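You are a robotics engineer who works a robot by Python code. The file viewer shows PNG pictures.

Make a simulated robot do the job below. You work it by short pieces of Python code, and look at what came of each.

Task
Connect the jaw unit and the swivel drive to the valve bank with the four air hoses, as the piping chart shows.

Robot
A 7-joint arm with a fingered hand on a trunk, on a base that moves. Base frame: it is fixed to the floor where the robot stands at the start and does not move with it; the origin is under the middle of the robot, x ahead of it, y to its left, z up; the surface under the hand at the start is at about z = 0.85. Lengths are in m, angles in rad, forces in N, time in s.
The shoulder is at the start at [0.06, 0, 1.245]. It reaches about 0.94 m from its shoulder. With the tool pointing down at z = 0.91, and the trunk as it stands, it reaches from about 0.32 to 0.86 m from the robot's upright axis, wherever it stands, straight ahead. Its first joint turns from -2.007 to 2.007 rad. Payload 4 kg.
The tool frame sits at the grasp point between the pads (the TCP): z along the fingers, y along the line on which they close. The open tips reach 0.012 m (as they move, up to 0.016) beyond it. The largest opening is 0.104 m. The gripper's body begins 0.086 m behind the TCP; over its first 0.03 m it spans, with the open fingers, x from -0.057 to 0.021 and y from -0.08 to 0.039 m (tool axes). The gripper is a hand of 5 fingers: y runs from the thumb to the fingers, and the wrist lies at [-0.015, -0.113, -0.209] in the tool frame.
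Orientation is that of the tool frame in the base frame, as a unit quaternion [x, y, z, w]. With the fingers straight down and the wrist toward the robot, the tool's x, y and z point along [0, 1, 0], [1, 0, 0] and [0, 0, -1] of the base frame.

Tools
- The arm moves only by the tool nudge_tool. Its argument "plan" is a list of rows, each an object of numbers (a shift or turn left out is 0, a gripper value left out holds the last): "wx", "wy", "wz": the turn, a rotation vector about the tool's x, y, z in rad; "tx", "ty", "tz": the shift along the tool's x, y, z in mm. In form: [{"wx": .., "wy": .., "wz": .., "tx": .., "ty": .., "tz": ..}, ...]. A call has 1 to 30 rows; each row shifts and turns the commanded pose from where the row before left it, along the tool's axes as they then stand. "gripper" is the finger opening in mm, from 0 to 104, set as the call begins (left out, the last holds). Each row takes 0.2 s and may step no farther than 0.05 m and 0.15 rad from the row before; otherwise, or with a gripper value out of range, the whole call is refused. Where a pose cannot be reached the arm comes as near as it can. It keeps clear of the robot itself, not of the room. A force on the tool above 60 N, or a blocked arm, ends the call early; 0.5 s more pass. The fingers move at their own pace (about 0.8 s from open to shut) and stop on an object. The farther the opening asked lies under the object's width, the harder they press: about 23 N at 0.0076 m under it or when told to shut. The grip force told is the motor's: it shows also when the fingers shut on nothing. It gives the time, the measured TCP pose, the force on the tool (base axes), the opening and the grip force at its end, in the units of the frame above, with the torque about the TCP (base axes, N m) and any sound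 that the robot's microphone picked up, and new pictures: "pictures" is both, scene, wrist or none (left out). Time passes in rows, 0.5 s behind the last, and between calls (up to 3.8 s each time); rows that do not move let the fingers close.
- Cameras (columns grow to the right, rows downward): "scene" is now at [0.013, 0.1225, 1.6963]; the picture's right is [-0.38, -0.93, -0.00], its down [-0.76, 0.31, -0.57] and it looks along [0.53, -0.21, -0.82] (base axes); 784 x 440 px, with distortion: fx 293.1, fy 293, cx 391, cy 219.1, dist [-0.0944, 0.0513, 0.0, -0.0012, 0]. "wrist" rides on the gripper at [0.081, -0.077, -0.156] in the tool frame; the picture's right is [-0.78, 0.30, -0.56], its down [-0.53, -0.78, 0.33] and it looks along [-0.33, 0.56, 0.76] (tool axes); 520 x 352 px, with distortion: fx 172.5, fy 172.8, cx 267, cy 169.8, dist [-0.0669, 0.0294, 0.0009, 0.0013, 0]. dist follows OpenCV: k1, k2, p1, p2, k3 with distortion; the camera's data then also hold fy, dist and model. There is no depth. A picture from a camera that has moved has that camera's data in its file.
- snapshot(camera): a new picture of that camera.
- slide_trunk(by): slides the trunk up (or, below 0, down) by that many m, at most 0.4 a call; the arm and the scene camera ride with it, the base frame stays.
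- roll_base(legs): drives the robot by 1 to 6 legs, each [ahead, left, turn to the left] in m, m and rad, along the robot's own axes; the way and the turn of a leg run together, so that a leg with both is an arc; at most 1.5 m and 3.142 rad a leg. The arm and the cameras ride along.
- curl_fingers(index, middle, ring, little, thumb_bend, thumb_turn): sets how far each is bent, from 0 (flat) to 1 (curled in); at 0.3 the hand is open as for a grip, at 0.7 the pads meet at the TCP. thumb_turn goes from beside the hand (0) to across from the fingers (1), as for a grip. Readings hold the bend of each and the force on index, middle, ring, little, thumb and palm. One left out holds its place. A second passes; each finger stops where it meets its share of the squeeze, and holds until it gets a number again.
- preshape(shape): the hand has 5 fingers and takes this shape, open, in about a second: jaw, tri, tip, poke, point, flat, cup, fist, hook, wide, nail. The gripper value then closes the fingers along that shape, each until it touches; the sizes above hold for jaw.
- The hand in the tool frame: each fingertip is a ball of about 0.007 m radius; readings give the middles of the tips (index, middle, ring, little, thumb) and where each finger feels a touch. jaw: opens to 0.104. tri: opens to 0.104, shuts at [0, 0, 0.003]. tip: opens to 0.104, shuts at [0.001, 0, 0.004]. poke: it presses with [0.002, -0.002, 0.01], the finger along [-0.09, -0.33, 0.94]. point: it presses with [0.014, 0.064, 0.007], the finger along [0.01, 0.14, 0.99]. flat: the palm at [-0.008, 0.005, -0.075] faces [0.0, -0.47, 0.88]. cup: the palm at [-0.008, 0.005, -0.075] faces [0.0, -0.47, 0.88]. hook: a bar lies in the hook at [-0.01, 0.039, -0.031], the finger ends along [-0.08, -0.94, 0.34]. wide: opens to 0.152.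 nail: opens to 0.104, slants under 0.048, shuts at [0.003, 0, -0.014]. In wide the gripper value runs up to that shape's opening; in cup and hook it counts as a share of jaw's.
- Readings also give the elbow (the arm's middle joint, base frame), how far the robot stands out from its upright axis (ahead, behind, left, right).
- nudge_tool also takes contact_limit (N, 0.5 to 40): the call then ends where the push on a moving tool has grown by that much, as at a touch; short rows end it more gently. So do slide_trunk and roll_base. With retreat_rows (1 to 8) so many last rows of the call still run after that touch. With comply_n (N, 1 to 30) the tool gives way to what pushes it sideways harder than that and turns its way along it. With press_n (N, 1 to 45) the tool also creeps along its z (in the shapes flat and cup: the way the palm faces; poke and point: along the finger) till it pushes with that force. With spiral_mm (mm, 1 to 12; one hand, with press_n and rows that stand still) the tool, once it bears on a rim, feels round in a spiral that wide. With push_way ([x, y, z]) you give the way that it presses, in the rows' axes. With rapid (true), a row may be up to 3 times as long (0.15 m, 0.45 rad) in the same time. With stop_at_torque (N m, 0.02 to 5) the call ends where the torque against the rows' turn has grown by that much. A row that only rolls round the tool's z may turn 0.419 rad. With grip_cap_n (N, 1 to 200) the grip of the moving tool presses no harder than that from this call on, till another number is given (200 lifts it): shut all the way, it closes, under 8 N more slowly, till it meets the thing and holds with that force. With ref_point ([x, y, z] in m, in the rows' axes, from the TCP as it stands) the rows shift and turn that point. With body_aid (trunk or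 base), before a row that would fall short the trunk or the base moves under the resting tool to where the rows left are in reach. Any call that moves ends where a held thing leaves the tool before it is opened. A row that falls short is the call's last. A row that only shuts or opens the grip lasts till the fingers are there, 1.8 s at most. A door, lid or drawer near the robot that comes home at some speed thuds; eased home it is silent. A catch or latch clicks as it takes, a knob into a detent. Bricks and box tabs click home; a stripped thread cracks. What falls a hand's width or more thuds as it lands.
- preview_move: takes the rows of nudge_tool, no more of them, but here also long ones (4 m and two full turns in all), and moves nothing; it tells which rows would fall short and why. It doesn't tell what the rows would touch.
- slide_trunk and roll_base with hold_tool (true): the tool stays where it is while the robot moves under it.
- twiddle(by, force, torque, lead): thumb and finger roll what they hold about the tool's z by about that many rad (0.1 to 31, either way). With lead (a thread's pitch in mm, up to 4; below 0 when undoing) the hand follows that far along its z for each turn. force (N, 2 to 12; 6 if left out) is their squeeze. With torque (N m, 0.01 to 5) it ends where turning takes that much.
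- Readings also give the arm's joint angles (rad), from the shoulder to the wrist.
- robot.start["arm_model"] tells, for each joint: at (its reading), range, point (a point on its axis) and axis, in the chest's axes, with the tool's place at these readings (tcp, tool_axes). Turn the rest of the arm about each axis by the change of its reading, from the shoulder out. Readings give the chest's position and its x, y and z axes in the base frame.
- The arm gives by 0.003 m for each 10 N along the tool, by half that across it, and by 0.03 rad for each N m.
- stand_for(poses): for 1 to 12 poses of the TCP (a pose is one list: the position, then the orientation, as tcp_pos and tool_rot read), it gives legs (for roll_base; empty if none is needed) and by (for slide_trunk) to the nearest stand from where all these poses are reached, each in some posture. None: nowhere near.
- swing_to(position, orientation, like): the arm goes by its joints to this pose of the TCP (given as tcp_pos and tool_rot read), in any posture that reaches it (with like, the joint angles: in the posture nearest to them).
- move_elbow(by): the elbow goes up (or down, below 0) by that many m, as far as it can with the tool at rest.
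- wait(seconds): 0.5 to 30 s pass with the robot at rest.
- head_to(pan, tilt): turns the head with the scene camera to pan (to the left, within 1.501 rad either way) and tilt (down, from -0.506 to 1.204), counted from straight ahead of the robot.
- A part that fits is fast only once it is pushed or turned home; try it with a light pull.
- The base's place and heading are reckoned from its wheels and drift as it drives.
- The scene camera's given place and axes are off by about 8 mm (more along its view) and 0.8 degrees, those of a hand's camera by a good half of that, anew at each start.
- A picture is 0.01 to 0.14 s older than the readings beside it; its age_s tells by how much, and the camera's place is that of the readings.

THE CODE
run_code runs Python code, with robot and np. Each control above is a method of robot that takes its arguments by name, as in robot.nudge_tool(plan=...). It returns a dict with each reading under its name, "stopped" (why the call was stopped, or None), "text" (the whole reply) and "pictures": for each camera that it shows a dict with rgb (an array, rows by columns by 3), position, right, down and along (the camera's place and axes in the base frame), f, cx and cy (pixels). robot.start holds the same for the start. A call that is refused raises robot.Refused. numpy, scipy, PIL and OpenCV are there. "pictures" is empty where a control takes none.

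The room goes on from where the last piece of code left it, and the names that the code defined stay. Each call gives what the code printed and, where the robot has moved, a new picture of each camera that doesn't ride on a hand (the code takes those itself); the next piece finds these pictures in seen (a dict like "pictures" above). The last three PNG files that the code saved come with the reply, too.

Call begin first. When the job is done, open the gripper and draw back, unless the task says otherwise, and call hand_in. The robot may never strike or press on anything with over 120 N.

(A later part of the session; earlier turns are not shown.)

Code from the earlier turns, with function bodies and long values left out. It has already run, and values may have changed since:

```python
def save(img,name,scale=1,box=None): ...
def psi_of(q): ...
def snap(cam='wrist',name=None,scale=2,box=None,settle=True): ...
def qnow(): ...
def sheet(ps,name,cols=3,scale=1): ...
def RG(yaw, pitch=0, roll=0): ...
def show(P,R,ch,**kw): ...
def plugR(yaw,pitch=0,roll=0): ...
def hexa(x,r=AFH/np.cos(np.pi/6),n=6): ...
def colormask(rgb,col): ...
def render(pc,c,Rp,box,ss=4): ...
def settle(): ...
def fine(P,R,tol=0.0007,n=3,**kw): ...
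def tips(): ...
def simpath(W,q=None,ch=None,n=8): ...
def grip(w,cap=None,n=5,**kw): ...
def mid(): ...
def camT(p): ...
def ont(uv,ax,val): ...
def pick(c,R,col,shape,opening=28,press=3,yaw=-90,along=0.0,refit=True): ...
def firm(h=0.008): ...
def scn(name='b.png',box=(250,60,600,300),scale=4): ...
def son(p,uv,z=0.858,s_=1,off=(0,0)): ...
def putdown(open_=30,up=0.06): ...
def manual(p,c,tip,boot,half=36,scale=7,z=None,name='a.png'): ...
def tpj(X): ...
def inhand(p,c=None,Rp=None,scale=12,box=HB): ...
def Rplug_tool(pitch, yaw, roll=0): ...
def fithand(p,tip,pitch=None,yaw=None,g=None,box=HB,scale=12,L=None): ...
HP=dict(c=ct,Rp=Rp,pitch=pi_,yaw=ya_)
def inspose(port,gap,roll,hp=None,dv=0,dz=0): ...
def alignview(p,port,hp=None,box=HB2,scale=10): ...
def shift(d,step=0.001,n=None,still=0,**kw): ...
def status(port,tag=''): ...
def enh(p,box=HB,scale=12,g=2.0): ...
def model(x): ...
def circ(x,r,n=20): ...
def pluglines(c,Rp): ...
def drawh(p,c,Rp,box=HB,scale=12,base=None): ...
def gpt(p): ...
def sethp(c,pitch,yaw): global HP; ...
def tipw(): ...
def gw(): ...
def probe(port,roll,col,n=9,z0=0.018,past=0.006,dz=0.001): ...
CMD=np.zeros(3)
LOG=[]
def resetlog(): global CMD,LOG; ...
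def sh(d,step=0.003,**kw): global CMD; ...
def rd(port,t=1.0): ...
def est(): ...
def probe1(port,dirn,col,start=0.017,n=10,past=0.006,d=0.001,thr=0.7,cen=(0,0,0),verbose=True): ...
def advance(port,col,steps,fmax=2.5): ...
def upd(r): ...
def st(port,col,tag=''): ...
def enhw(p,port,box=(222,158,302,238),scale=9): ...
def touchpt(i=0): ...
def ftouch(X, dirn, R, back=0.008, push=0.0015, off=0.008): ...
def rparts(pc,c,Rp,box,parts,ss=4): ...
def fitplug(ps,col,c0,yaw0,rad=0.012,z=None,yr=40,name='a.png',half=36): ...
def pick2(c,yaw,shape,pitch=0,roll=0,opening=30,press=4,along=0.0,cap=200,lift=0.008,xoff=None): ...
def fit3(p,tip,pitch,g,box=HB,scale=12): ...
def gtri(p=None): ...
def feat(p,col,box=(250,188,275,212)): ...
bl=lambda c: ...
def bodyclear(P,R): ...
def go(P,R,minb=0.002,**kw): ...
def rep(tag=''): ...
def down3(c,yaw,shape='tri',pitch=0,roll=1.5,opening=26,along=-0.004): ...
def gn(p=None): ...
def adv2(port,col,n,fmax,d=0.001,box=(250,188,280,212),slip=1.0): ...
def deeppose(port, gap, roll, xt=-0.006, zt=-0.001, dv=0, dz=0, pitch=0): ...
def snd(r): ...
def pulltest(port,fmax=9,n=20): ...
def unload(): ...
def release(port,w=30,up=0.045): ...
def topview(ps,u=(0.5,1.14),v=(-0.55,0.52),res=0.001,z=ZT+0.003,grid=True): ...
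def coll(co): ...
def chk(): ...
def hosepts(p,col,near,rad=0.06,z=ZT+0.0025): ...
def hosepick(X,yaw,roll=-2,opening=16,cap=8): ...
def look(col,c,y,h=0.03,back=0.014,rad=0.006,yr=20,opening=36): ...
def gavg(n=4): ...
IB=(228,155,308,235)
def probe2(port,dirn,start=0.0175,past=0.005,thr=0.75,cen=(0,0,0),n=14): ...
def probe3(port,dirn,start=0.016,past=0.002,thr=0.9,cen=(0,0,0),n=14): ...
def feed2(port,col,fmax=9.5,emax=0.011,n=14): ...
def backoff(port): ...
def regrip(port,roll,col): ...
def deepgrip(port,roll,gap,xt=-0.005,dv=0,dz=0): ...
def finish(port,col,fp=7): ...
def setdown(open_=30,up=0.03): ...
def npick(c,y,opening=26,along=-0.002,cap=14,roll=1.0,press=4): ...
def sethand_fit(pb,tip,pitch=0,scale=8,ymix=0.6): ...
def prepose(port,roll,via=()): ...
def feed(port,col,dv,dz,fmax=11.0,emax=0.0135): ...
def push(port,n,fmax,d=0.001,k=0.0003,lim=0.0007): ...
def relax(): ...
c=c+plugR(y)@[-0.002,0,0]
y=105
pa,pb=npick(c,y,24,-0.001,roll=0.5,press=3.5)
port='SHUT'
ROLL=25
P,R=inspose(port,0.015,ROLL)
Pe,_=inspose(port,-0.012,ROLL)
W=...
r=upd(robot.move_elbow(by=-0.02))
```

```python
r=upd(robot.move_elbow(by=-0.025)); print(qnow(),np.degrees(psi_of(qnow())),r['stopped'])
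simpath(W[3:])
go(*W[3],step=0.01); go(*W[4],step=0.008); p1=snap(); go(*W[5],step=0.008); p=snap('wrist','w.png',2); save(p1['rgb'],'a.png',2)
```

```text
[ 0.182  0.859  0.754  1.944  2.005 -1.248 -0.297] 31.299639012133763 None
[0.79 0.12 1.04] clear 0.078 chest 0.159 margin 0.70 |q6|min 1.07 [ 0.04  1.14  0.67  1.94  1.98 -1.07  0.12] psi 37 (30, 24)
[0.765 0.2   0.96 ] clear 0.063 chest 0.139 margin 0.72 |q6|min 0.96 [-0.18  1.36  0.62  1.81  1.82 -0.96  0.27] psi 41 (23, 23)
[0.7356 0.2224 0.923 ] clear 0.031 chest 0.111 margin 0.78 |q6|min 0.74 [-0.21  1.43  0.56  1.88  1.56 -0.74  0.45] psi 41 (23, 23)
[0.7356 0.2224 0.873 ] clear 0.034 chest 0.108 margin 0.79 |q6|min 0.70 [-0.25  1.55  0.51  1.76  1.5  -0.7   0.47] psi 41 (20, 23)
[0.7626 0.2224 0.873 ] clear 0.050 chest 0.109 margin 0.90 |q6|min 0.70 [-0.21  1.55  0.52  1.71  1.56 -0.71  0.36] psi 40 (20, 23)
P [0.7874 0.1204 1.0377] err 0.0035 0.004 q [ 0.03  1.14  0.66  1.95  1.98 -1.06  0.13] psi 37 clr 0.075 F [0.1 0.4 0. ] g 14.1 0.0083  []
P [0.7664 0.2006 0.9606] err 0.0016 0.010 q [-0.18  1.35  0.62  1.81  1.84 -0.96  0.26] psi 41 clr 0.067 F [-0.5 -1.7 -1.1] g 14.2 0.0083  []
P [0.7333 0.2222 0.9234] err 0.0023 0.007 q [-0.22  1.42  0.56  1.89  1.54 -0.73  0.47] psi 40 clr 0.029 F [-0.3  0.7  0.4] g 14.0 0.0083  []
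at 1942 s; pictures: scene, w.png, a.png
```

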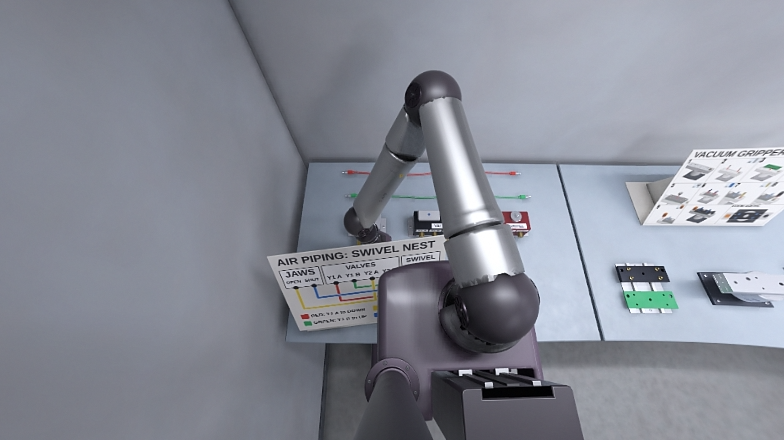

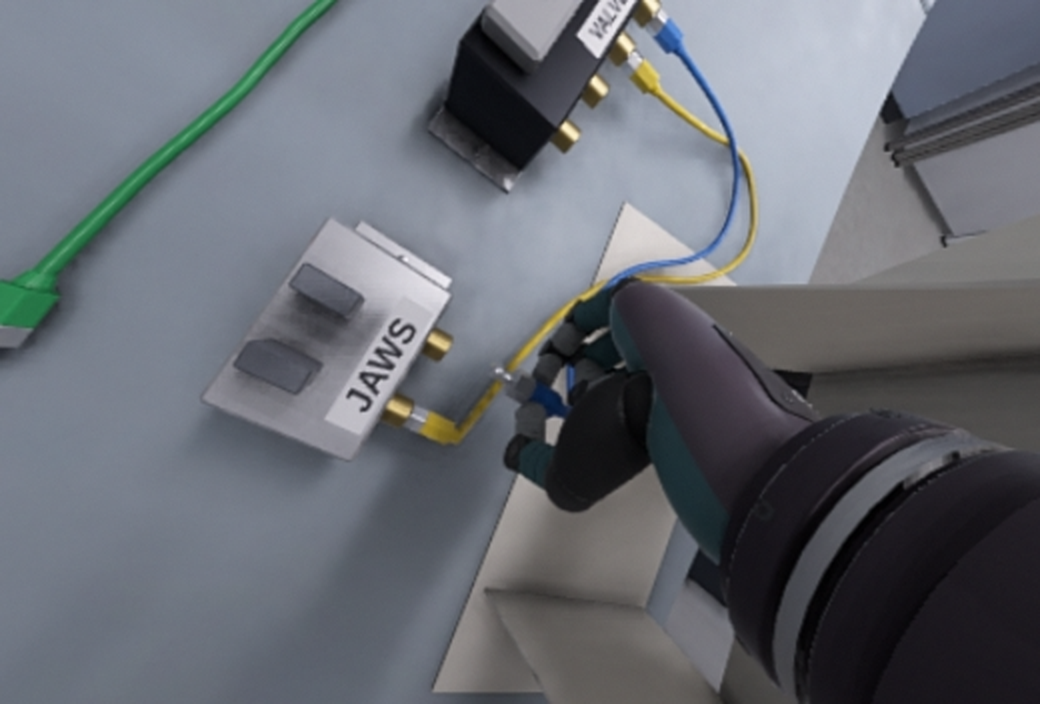

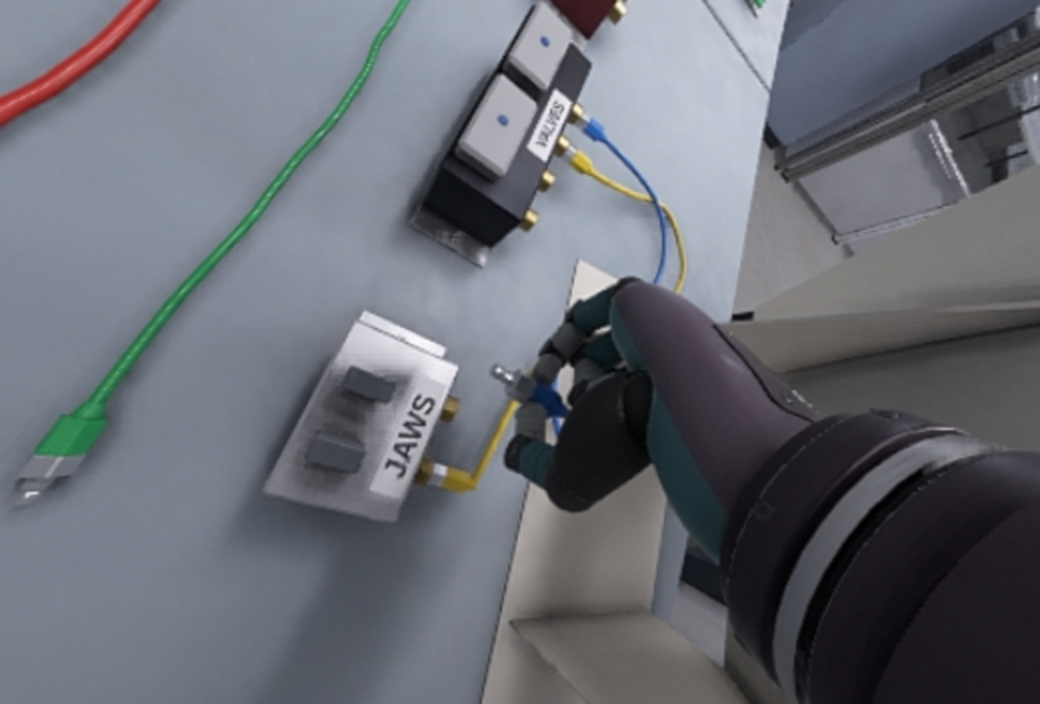

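```python
p=prepose(port,ROLL,[(P+[0.004,0,0.025],None)])
```

```text
P [0.7407 0.2224 0.8985] err 0.0013 0.008 q [-0.23  1.48  0.53  1.82  1.53 -0.71  0.44] psi 40 clr 0.046 F [ 0.2 -0.2 -0.6] g 13.9 0.0083  []
P [0.736  0.2238 0.8732] err 0.0015 0.002 q [-0.25  1.55  0.51  1.76  1.5  -0.7   0.47] psi 40 clr 0.049 F [ 1.1  0.  -0.3] g 13.9 0.0082  []
 t1950 w 0.0081 g 13.7 ff [12.3, 0.1, 0.0, 0.0, 12.4, 0.0] F [-0.  -0.1 -0.2] 
    touch [[2.6, 6.1, -13.7], None, [3.0, -8.7, -13.7]] tips [[3.1, 10.3, -13.7], [-9.1, -2.0, -58.3], [3.1, -13.0, -15.2]]
[-0.0155  0.0002  0.0002]
at 1949 s; pictures: scene, w.png, a.png
```

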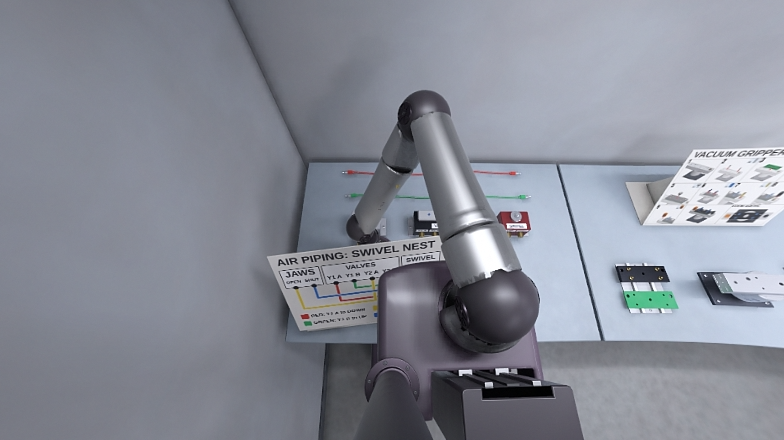

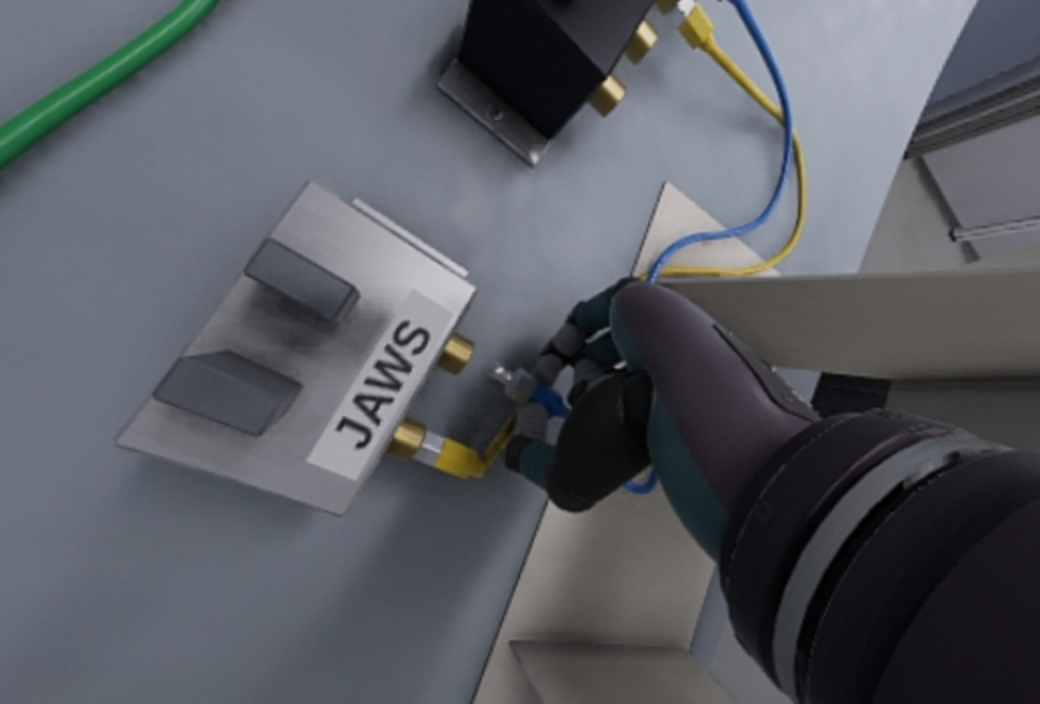

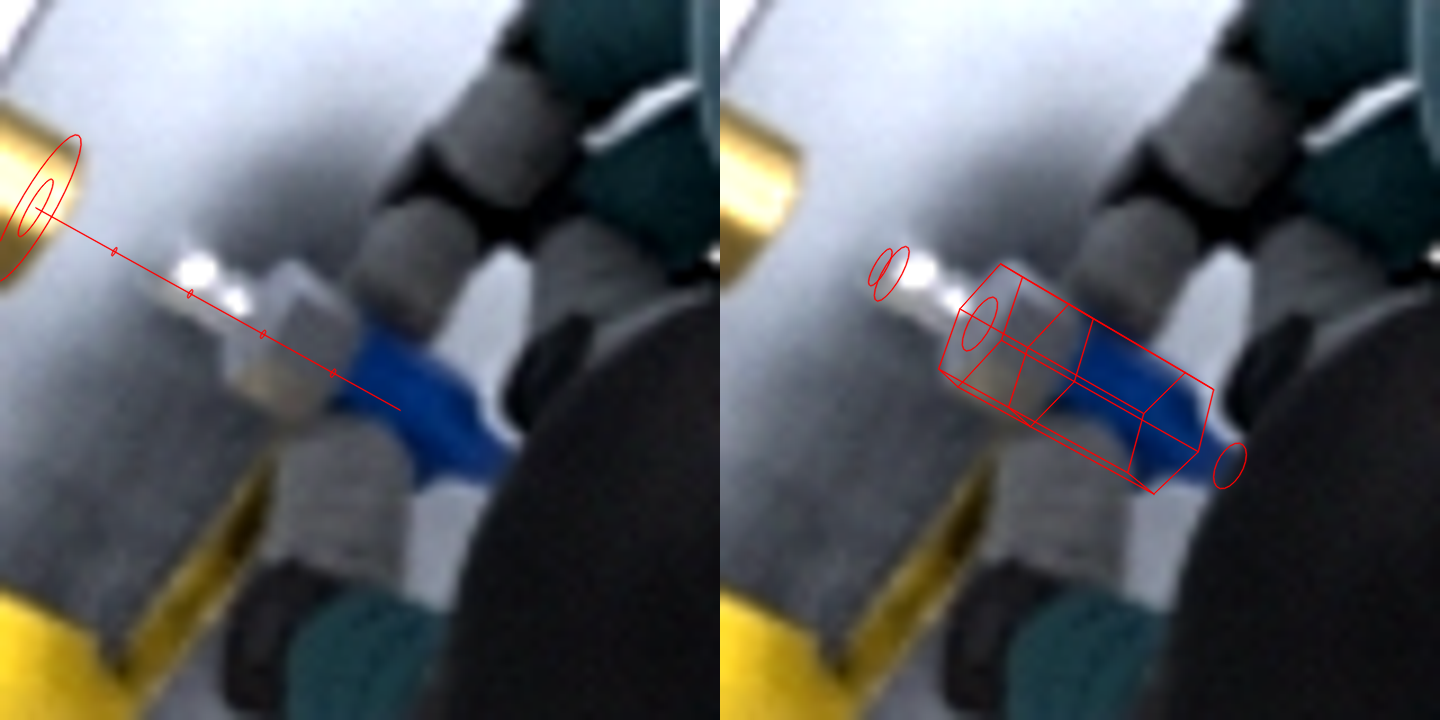

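```python
zt=probe3(port,[0,0,1],cen=(0,0.0005,0),past=0.004,start=0.017); dz=zt-0.0129; print(zt,dz)
vr=probe3(port,[0,-1,0],cen=(0,0,dz),past=0.004); print(zt,vr,'dz',dz,'dv',0.0126-vr); rep()
```

```text
17.3:-0.10 16.3:-0.18 15.3:-0.11 14.3:0.07 13.3:-0.20 12.3:0.12 11.3:1.25
0.014418007191333454 0.0015180071913334543
   16.0:0.22 15.0:0.14 14.0:0.21 13.0:0.31 12.0:0.27 11.0:0.05 10.0:0.02 9.0:0.68 8.0:1.50
0.014418007191333454 0.009620360437191583 dz 0.0015180071913334543 dv 0.002979639562808417
 t2004 w 0.0079 g 14.0 ff [13.2, 0.1, 0.0, 0.0, 13.2, 0.1] F [ 1.2 -0.2 -0.2] 
    touch [[3.1, 5.2, -15.3], None, [1.1, -8.3, -13.4]] tips [[4.3, 10.3, -14.0], [-9.1, -2.0, -58.3], [2.1, -13.8, -15.1]]
at 2004 s; pictures: scene
```

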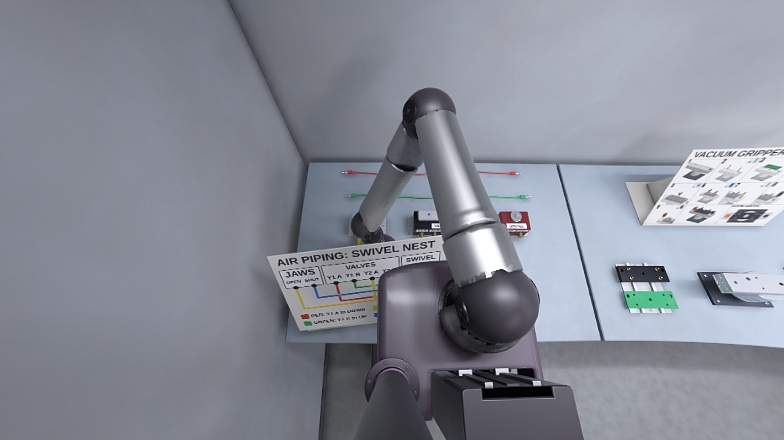

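```python
gp=HP['c']-HP['Rp'][:,0]*0.002; sethp(gp+Rplug_tool(7,-2.5)[:,0]*0.002,7,-2.5)
p=prepose(port,ROLL); print(bodyclear(*inspose(port,-0.01,ROLL)))
zt=probe3(port,[0,0,1],cen=(0,0.0,0),past=0.004,start=0.019,thr=1.0); dz=zt-0.0129; print(zt,dz)
```

```text
P [0.7322 0.2226 0.8734] err 0.0017 0.005 q [-0.18  1.56  0.55  1.73  1.64 -0.71  0.21] psi 43 clr 0.062 F [0.2 0.6 0.3] g 13.8 0.0075  []
 t2010 w 0.0075 g 14.5 ff [12.4, 0.0, 0.0, 0.0, 12.4, 0.0] F [-0.1  0.1 -0.1] 
    touch [[4.0, 6.2, -14.8], None, [3.2, -8.1, -13.9]] tips [[4.3, 10.3, -14.0], [-9.1, -2.0, -58.3], [2.8, -13.3, -15.3]]
[-0.0168 -0.0012  0.0004]
0.013949916284896946
   18.8:-0.18 17.8:0.01 16.8:0.01 15.8:0.00 14.8:0.62 13.8:0.67 12.8:1.76
0.016339287712648705 0.003439287712648705
at 2038 s; pictures: scene, w.png, a.png
```

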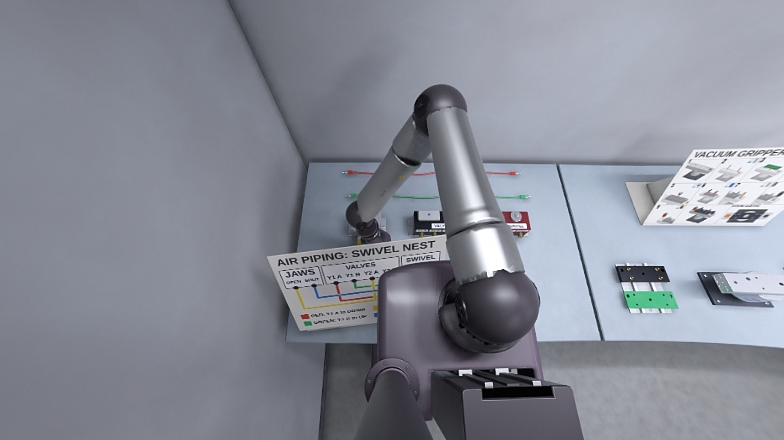

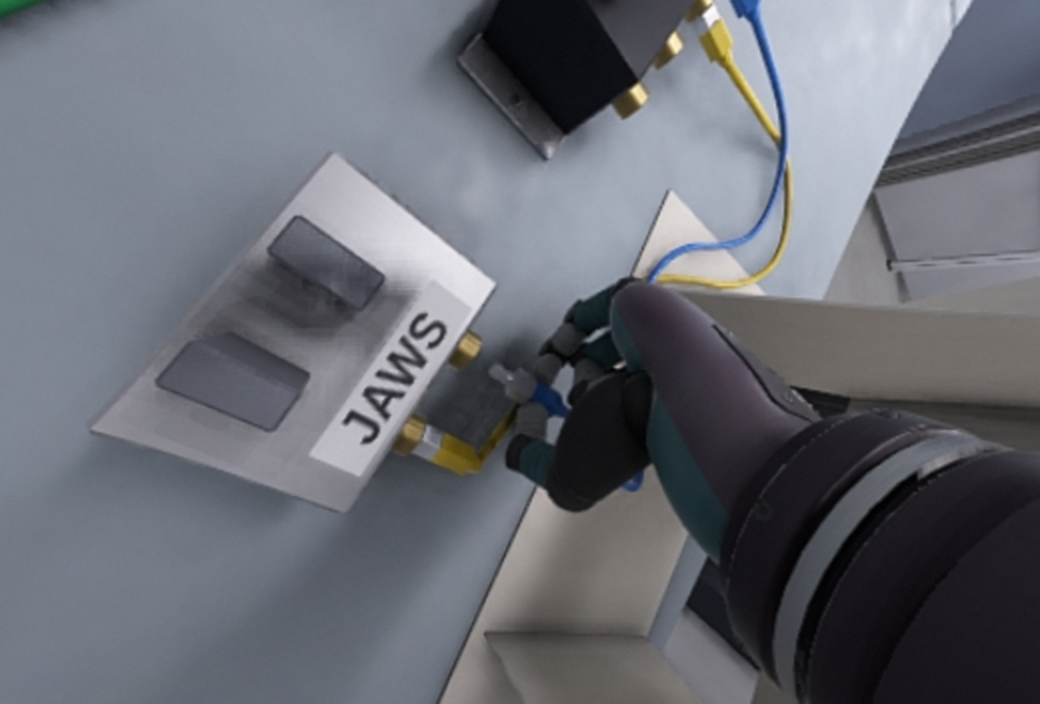

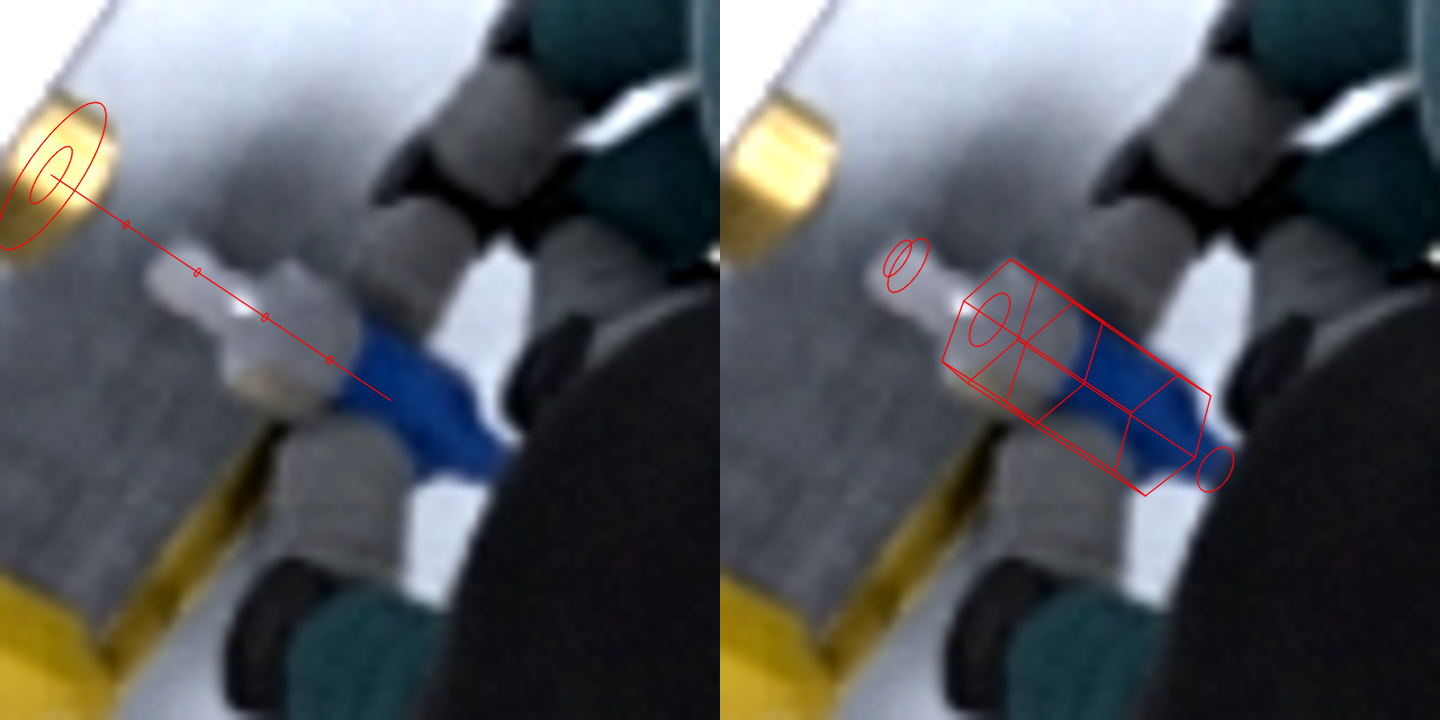

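```python
sethp(gp+Rplug_tool(2,-3)[:,0]*0.0015,2,-3)
p=prepose(port,ROLL)
vr=probe3(port,[0,-1,0],cen=(0,0,0),past=0.006,start=0.017); dv=0.0126-vr
zt=probe3(port,[0,0,1],cen=(0,dv,0),past=0.006,start=0.017,thr=1.0); dz=zt-0.0129; print(zt,vr,'dz',dz,'dv',dv)
```

```text
P [0.7345 0.2214 0.8733] err 0.0014 0.008 q [-0.23  1.55  0.52  1.75  1.56 -0.7   0.38] psi 41 clr 0.054 F [-0.3 -0.1 -0.4] g 14.0 0.0075  []
 t2044 w 0.0075 g 14.2 ff [12.4, 0.0, 0.0, 0.0, 12.3, 0.1] F [-0.   0.4  0. ] 
    touch [[4.8, 6.7, -15.2], None, [3.5, -8.2, -13.5]] tips [[4.3, 10.3, -14.0], [-9.1, -2.0, -58.3], [2.9, -12.8, -14.5]]
[-0.0167 -0.0018 -0.0002]
   16.6:-0.01 15.6:0.13 14.6:-0.07 13.6:0.24 12.6:0.28 11.6:0.51 10.6:1.04
   17.2:-0.06 16.2:0.31 15.2:0.18 14.2:0.09 13.2:0.05 12.2:0.23 11.2:0.50 10.2:1.95
0.013734993286857834 0.011914022655552244 dz 0.0008349932868578335 dv 0.0006859773444477558
at 2098 s; pictures: scene, w.png, a.png
```

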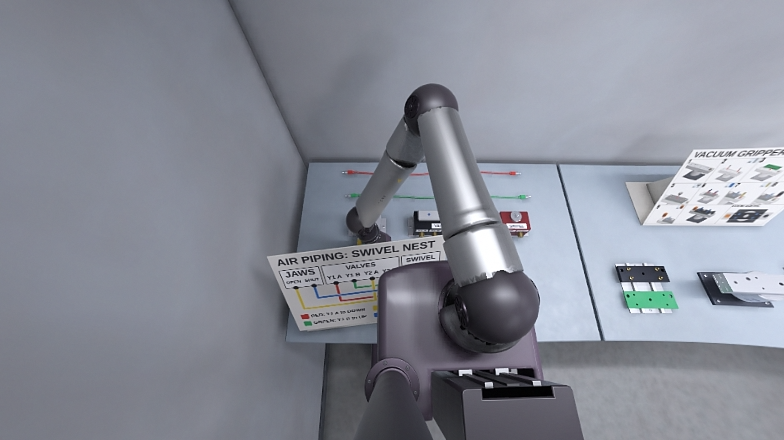

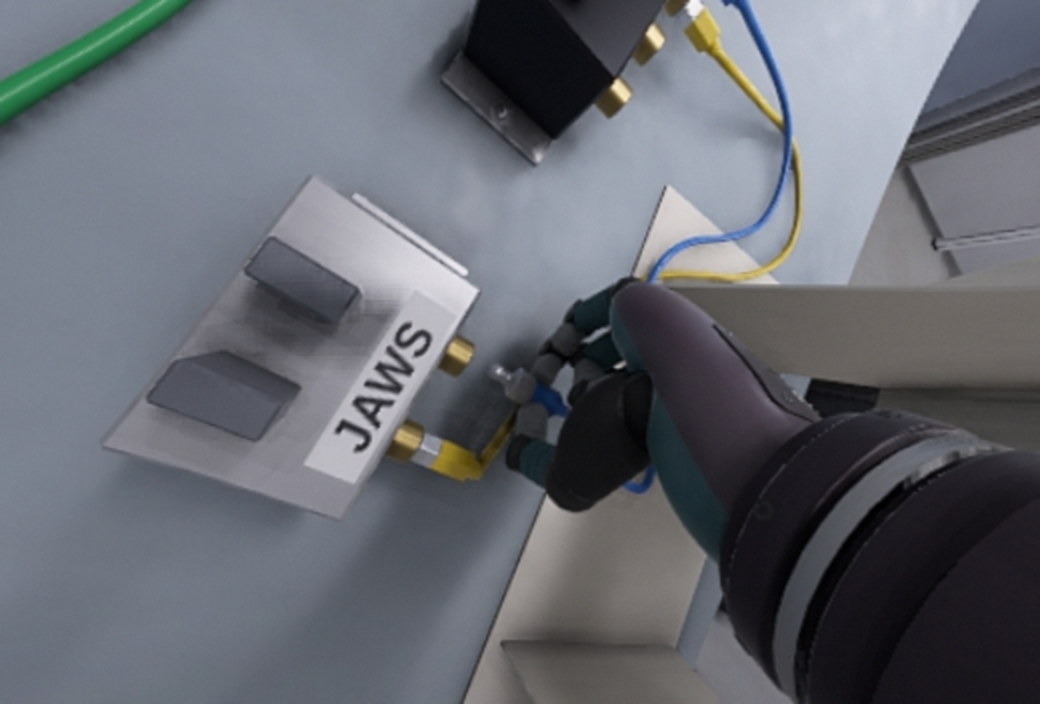

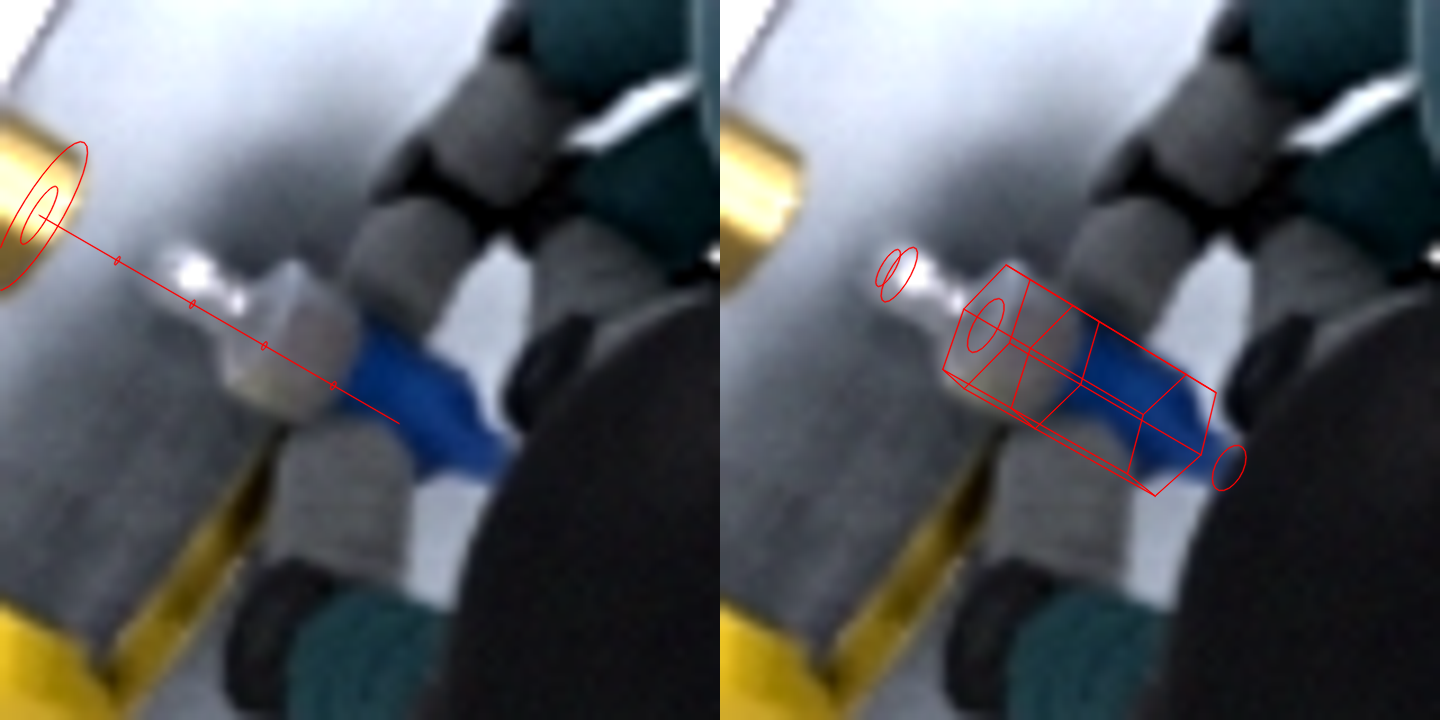

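```python
ok=feed(port,'blue',0.0004,-0.0006)
```

```text
[-3.9  0.4 -0.5] F [0.  0.2 0. ] 0.0075 [7.5 4.8]
[-2.9  0.3 -0.4] F [-2.4  0.  -0.1] 0.0075 [7.5 4.8]
[-1.9  0.3 -0.4] F [-4.3 -0.1 -0.1] 0.0075 [7.5 4.8]
BLOCKED
at 2104 s; pictures: scene, a.png
```

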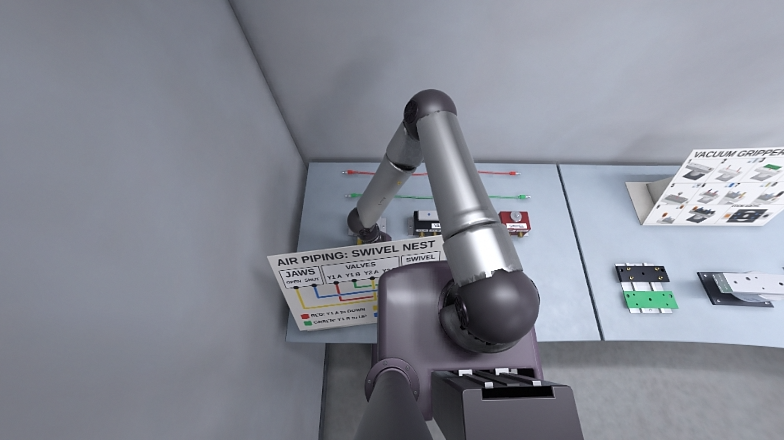

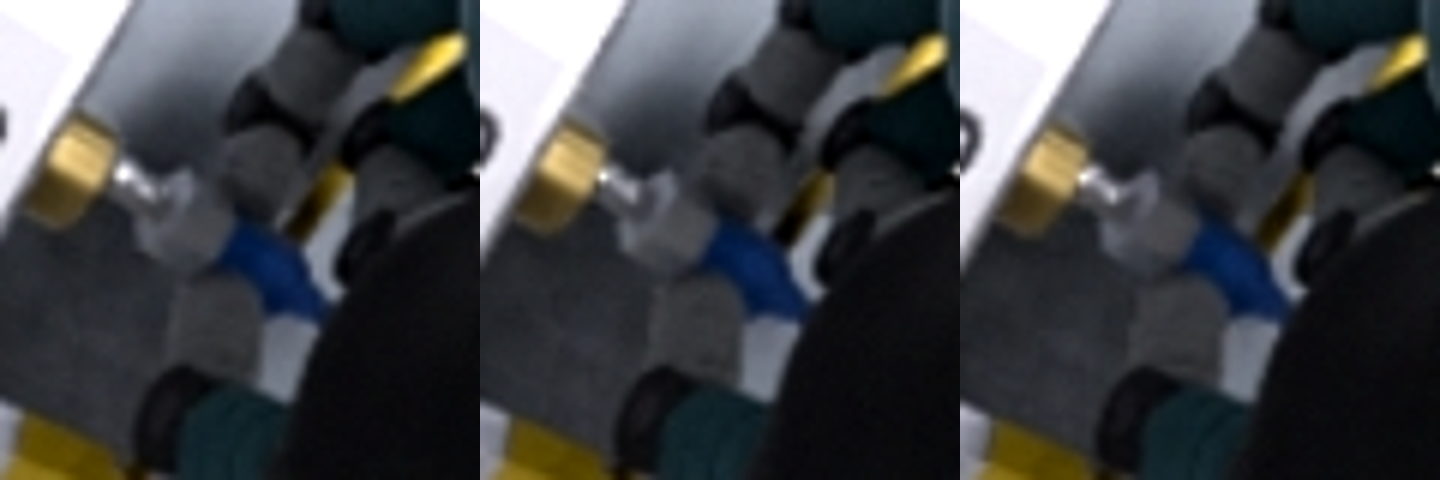

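```python
e=est(); sh([-0.013-e[0],0,0]); rd(port); p=snap(settle=False); rep(); g=gavg(3); print(g)
sheet([enhw(p,port,IB,9),drawh(p,HP['c'],HP['Rp'],IB,9)],'a.png',2)
```

```text
t2106 w 0.0075 g 13.9 ff [13.3, 0.0, 0.0, 0.1, 13.3, 0.0] F [-0.   0.1 -0.1] 
    touch [[5.4, 6.1, -13.7], None, [4.8, -7.6, -14.2]] tips [[7.5, 10.1, -14.0], [-9.1, -2.0, -58.3], [4.8, -12.8, -14.4]]
[ 0.0056 -0.0008 -0.0139]
at 2108 s; pictures: scene, a.png
```

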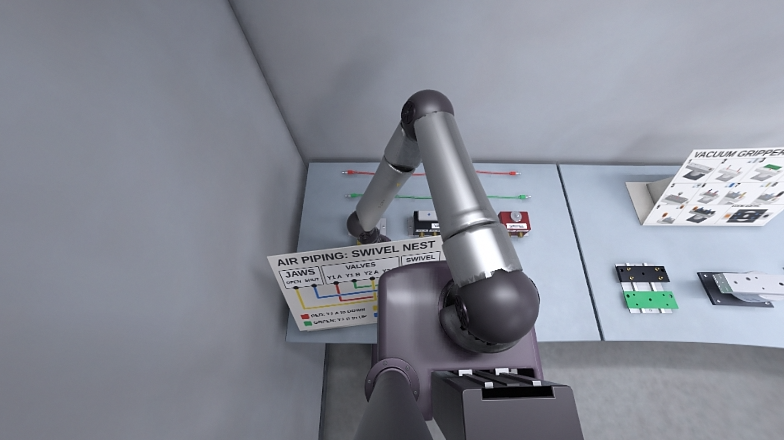

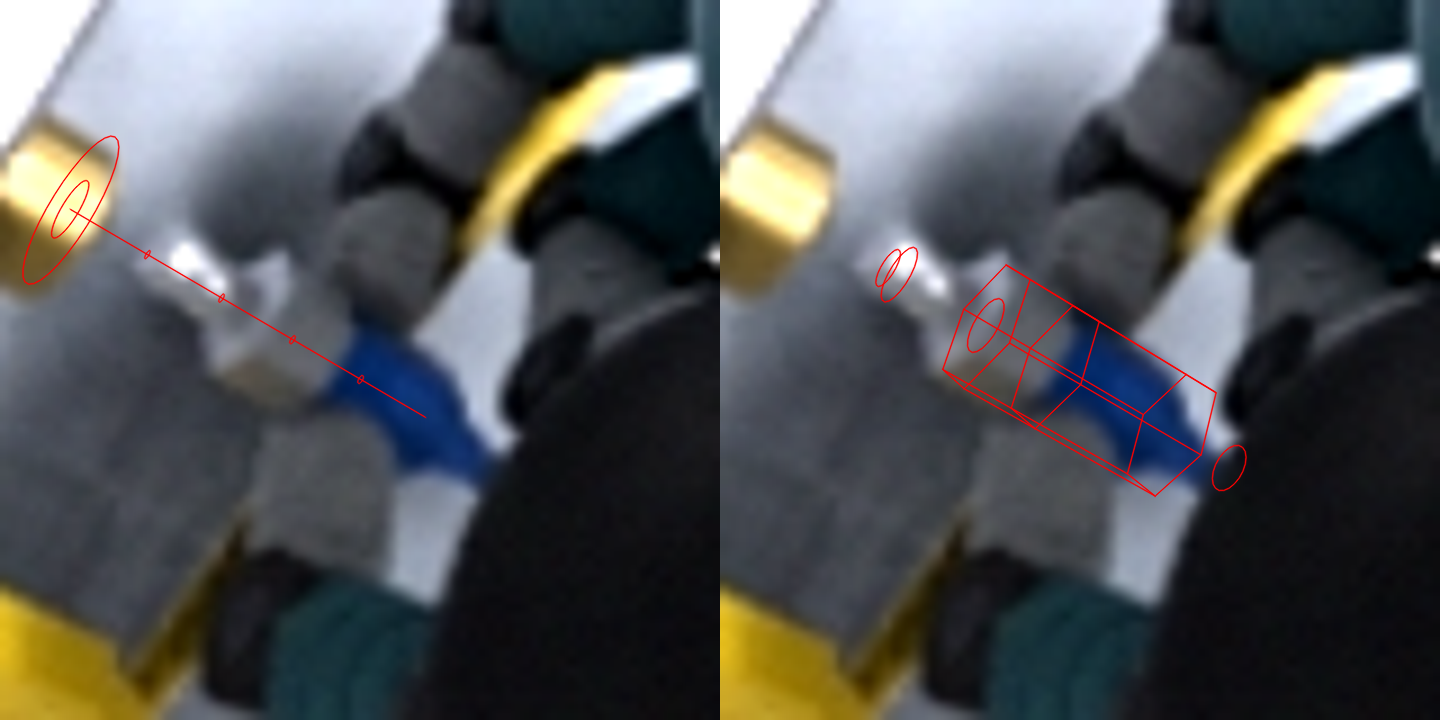

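```python
def probe4(port,dirn,start=0.0155,past=0.001,thr=0.55,cen=(0,0,0),n=22,d=0.0007):
    dirn=np.array(dirn,float); dirn/=np.linalg.norm(dirn); cen=np.array(cen,float); cen=cen-dirn*(cen@dirn); k_=400+300*dirn[1]**2
    e=est(); sh([min(0,-0.009-e[0]),0,0]); e=est(); sh(np.array([e[0],0,0])+cen+dirn*start-e); F0=rd(port,4)
    r=sh([past-est()[0],0,0],step=0.001,contact_limit=1.5); rec=[]
    if r['stopped']: shift([-0.008,0,0]); resetlog(); rd(port); return np.nan
    for k in range(n):
        F=rd(port,2.5)-F0
        if F@dirn>0.3: F=(F+2*(rd(port,4)-F0))/3
        rec.append((CMD@dirn,F@dirn))
        if F@dirn>thr or k==n-1: break
        sh(-dirn*d)
    off=np.mean(LOG,0)@dirn
    print('  ',' '.join('%.1f:%.2f'%((a+off)*1000,b) for a,b in rec))
    ct=np.mean([a+off+b/k_ for a,b in rec[-2:] if b>0.25] or [np.nan])
    sh(dirn*0.004); e=est(); sh([-0.009-e[0],0,0]); return ct
zt=probe4(port,[0,0,1]); dz=zt-0.0127
vr=probe4(port,[0,-1,0],cen=(0,0,dz)); dv=0.0127-vr
dg=np.array([0,-0.6,-0.8]); br=probe4(port,dg,cen=(0,dv,dz),start=0.016+max(0,-dz))
A=np.array([[0,1,1],[-1,0,1],[dg[1],dg[2],1]]); print(zt,vr,br,'dv,dz,R',np.linalg.solve(A,[zt,vr,br])); rep()
```

```text
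15.7:0.03 15.0:0.01 14.3:-0.19 13.6:-0.30 12.9:0.11 12.2:-0.01 11.5:0.26 10.8:0.53 10.1:0.99
   15.4:0.03 14.7:0.01 14.0:0.10 13.3:0.28 12.6:0.14 11.9:0.27 11.2:0.24 10.5:0.12 9.8:0.25 9.1:1.12
   16.4:0.11 15.7:0.11 15.0:0.04 14.3:0.13 13.6:0.07 12.9:-0.06 12.2:0.43 11.5:1.63
0.012295917779716597 0.010438288719776857 0.013866880940426913 dv,dz,R [ 0.0041 -0.0022  0.0145]
 t2242 w 0.0072 g 13.9 ff [14.0, 0.0, 0.0, 0.0, 14.0, 0.1] F [ 0.1  0.  -0.7] 
    touch [[2.6, 5.8, -13.8], None, [2.3, -8.3, -14.6]] tips [[3.6, 9.9, -14.2], [-9.1, -2.0, -58.3], [1.5, -12.6, -15.9]]
at 2242 s; pictures: scene
```

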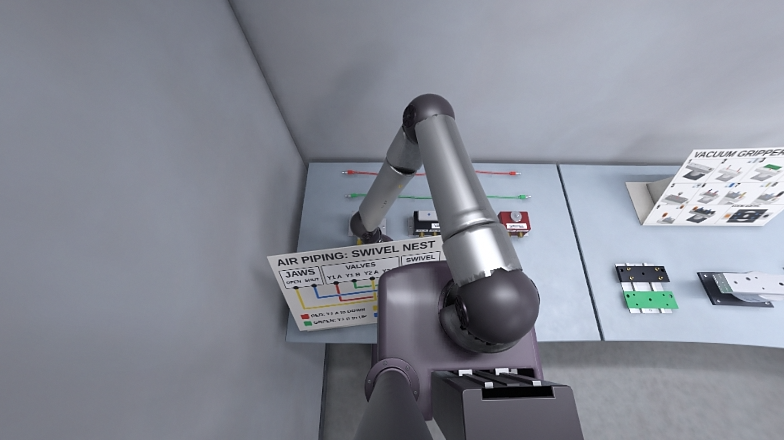

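```python
e=est(); sh(np.array([-0.007,0.002,-0.001])-e); rd(port); p=snap(settle=False); rep(); print(est())
sheet([enhw(p,port,IB,9),enh(p,IB,9)],'a.png',2)
```

```text
t2245 w 0.0071 g 14.1 ff [14.1, 0.0, 0.1, 0.0, 13.7, 0.1] F [ 0.2 -0.2 -0.2] 
    touch [[3.5, 6.4, -14.5], None, [3.5, -8.0, -13.9]] tips [[4.1, 10.6, -14.2], [-9.1, -2.0, -58.3], [2.9, -13.3, -14.5]]
[-0.007  0.002 -0.001]
at 2245 s; pictures: scene, a.png
```

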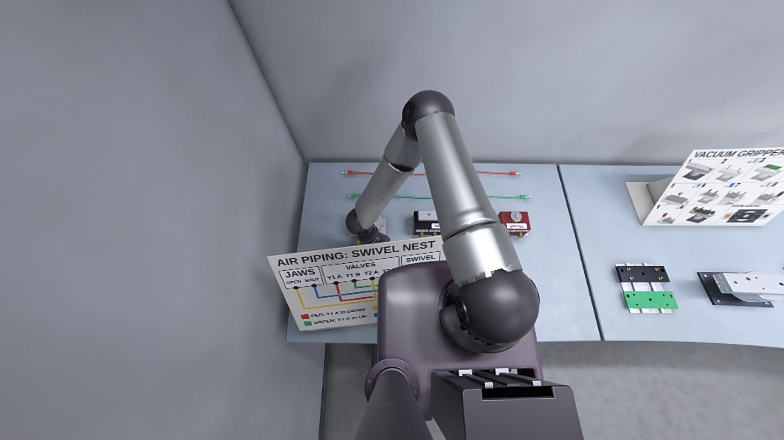

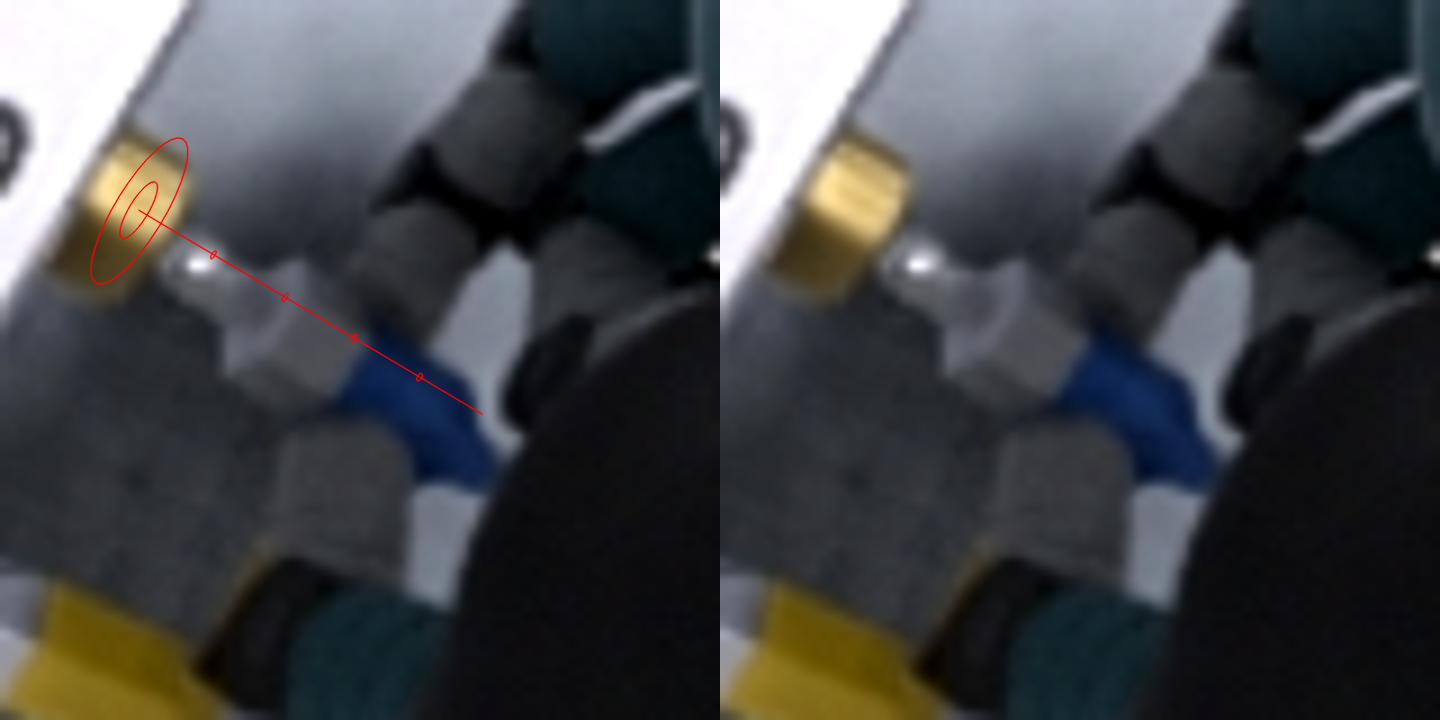

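```python
g=gavg(4); print(g); ps=[snap(settle=False) for k in range(4)]
pm=dict(ps[0]); pm['rgb']=np.mean([q_['rgb'] for q_ in ps],0).astype(np.uint8)
ims=[]; ZB=(238,172,292,216)
for pit in (0,8,16):
    cc,yy=fit3(pm,(175,258),pit,g,box=IB,scale=9); ims.append(drawh(pm,cc,Rplug_tool(pit,yy,30),ZB,12))
ims.append(enh(pm,ZB,12))
sheet(ims,'a.png',2)
```

```text
[ 0.003  -0.0011 -0.014 ]
pitch 0.0 yaw 0.0 ahead 0.0006 tip [ 0.0311 -0.0011 -0.014 ]
pitch 8.0 yaw -4.3 ahead 0.0023 tip [ 0.0324 -0.0034 -0.0182]
pitch 16.0 yaw -8.5 ahead 0.0051 tip [ 0.034  -0.006  -0.0229]
at 2247 s; pictures: scene, a.png
```

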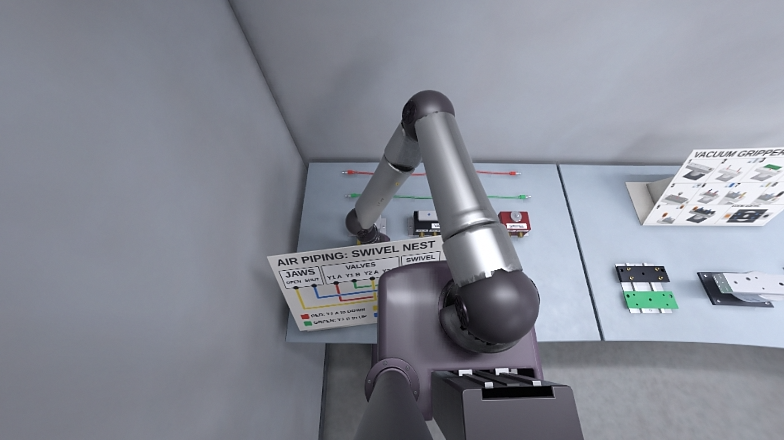

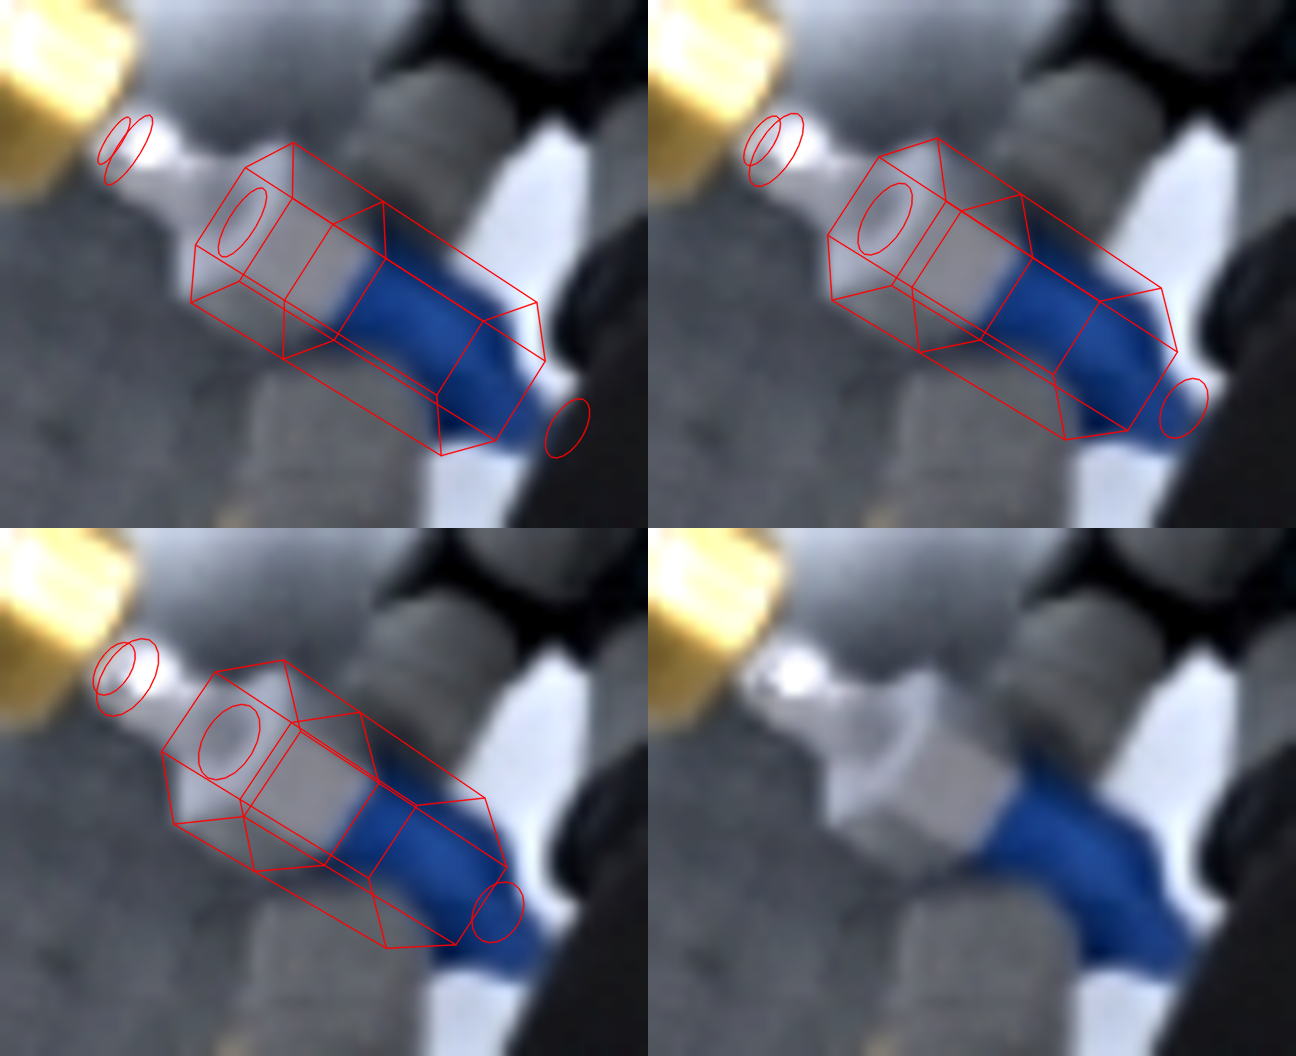

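```python
e=est(); sh(np.array([-0.005,0.0002,-0.0013])-e); rd(port); p=snap(settle=False); rep()
ZB=(232,166,286,210); save(enh(p,ZB,14),'b.png')
ok=feed(port,'blue',0.0002,-0.0013)
```

```text
t2248 w 0.0071 g 14.2 ff [14.1, 0.0, 0.1, 0.0, 13.8, 0.1] F [ 0.1  0.1 -0.6] 
    touch [[3.0, 5.7, -14.0], None, [2.0, -8.5, -13.8]] tips [[4.1, 10.6, -14.2], [-9.1, -2.0, -58.3], [2.9, -13.3, -14.5]]
[-4.   0.2 -1.3] F [ 0.1 -0.   0. ] 0.0071 [4.1 0.9]
[-3.   0.2 -1.3] F [0.  0.1 0.1] 0.0071 [4.1 2.3]
[-2.   0.2 -1.3] F [-0.2  0.  -0.1] 0.0072 [4.1 2.3]
[-1.   0.3 -1.3] F [-1.6  0.2 -0.2] 0.0072 [4.1 2.3]
[ 0.   0.3 -1.3] F [-4.   0.2  0.2] 0.0072 [2.9 2. ]
BLOCKED
at 2256 s; pictures: scene, b.png, a.png
```

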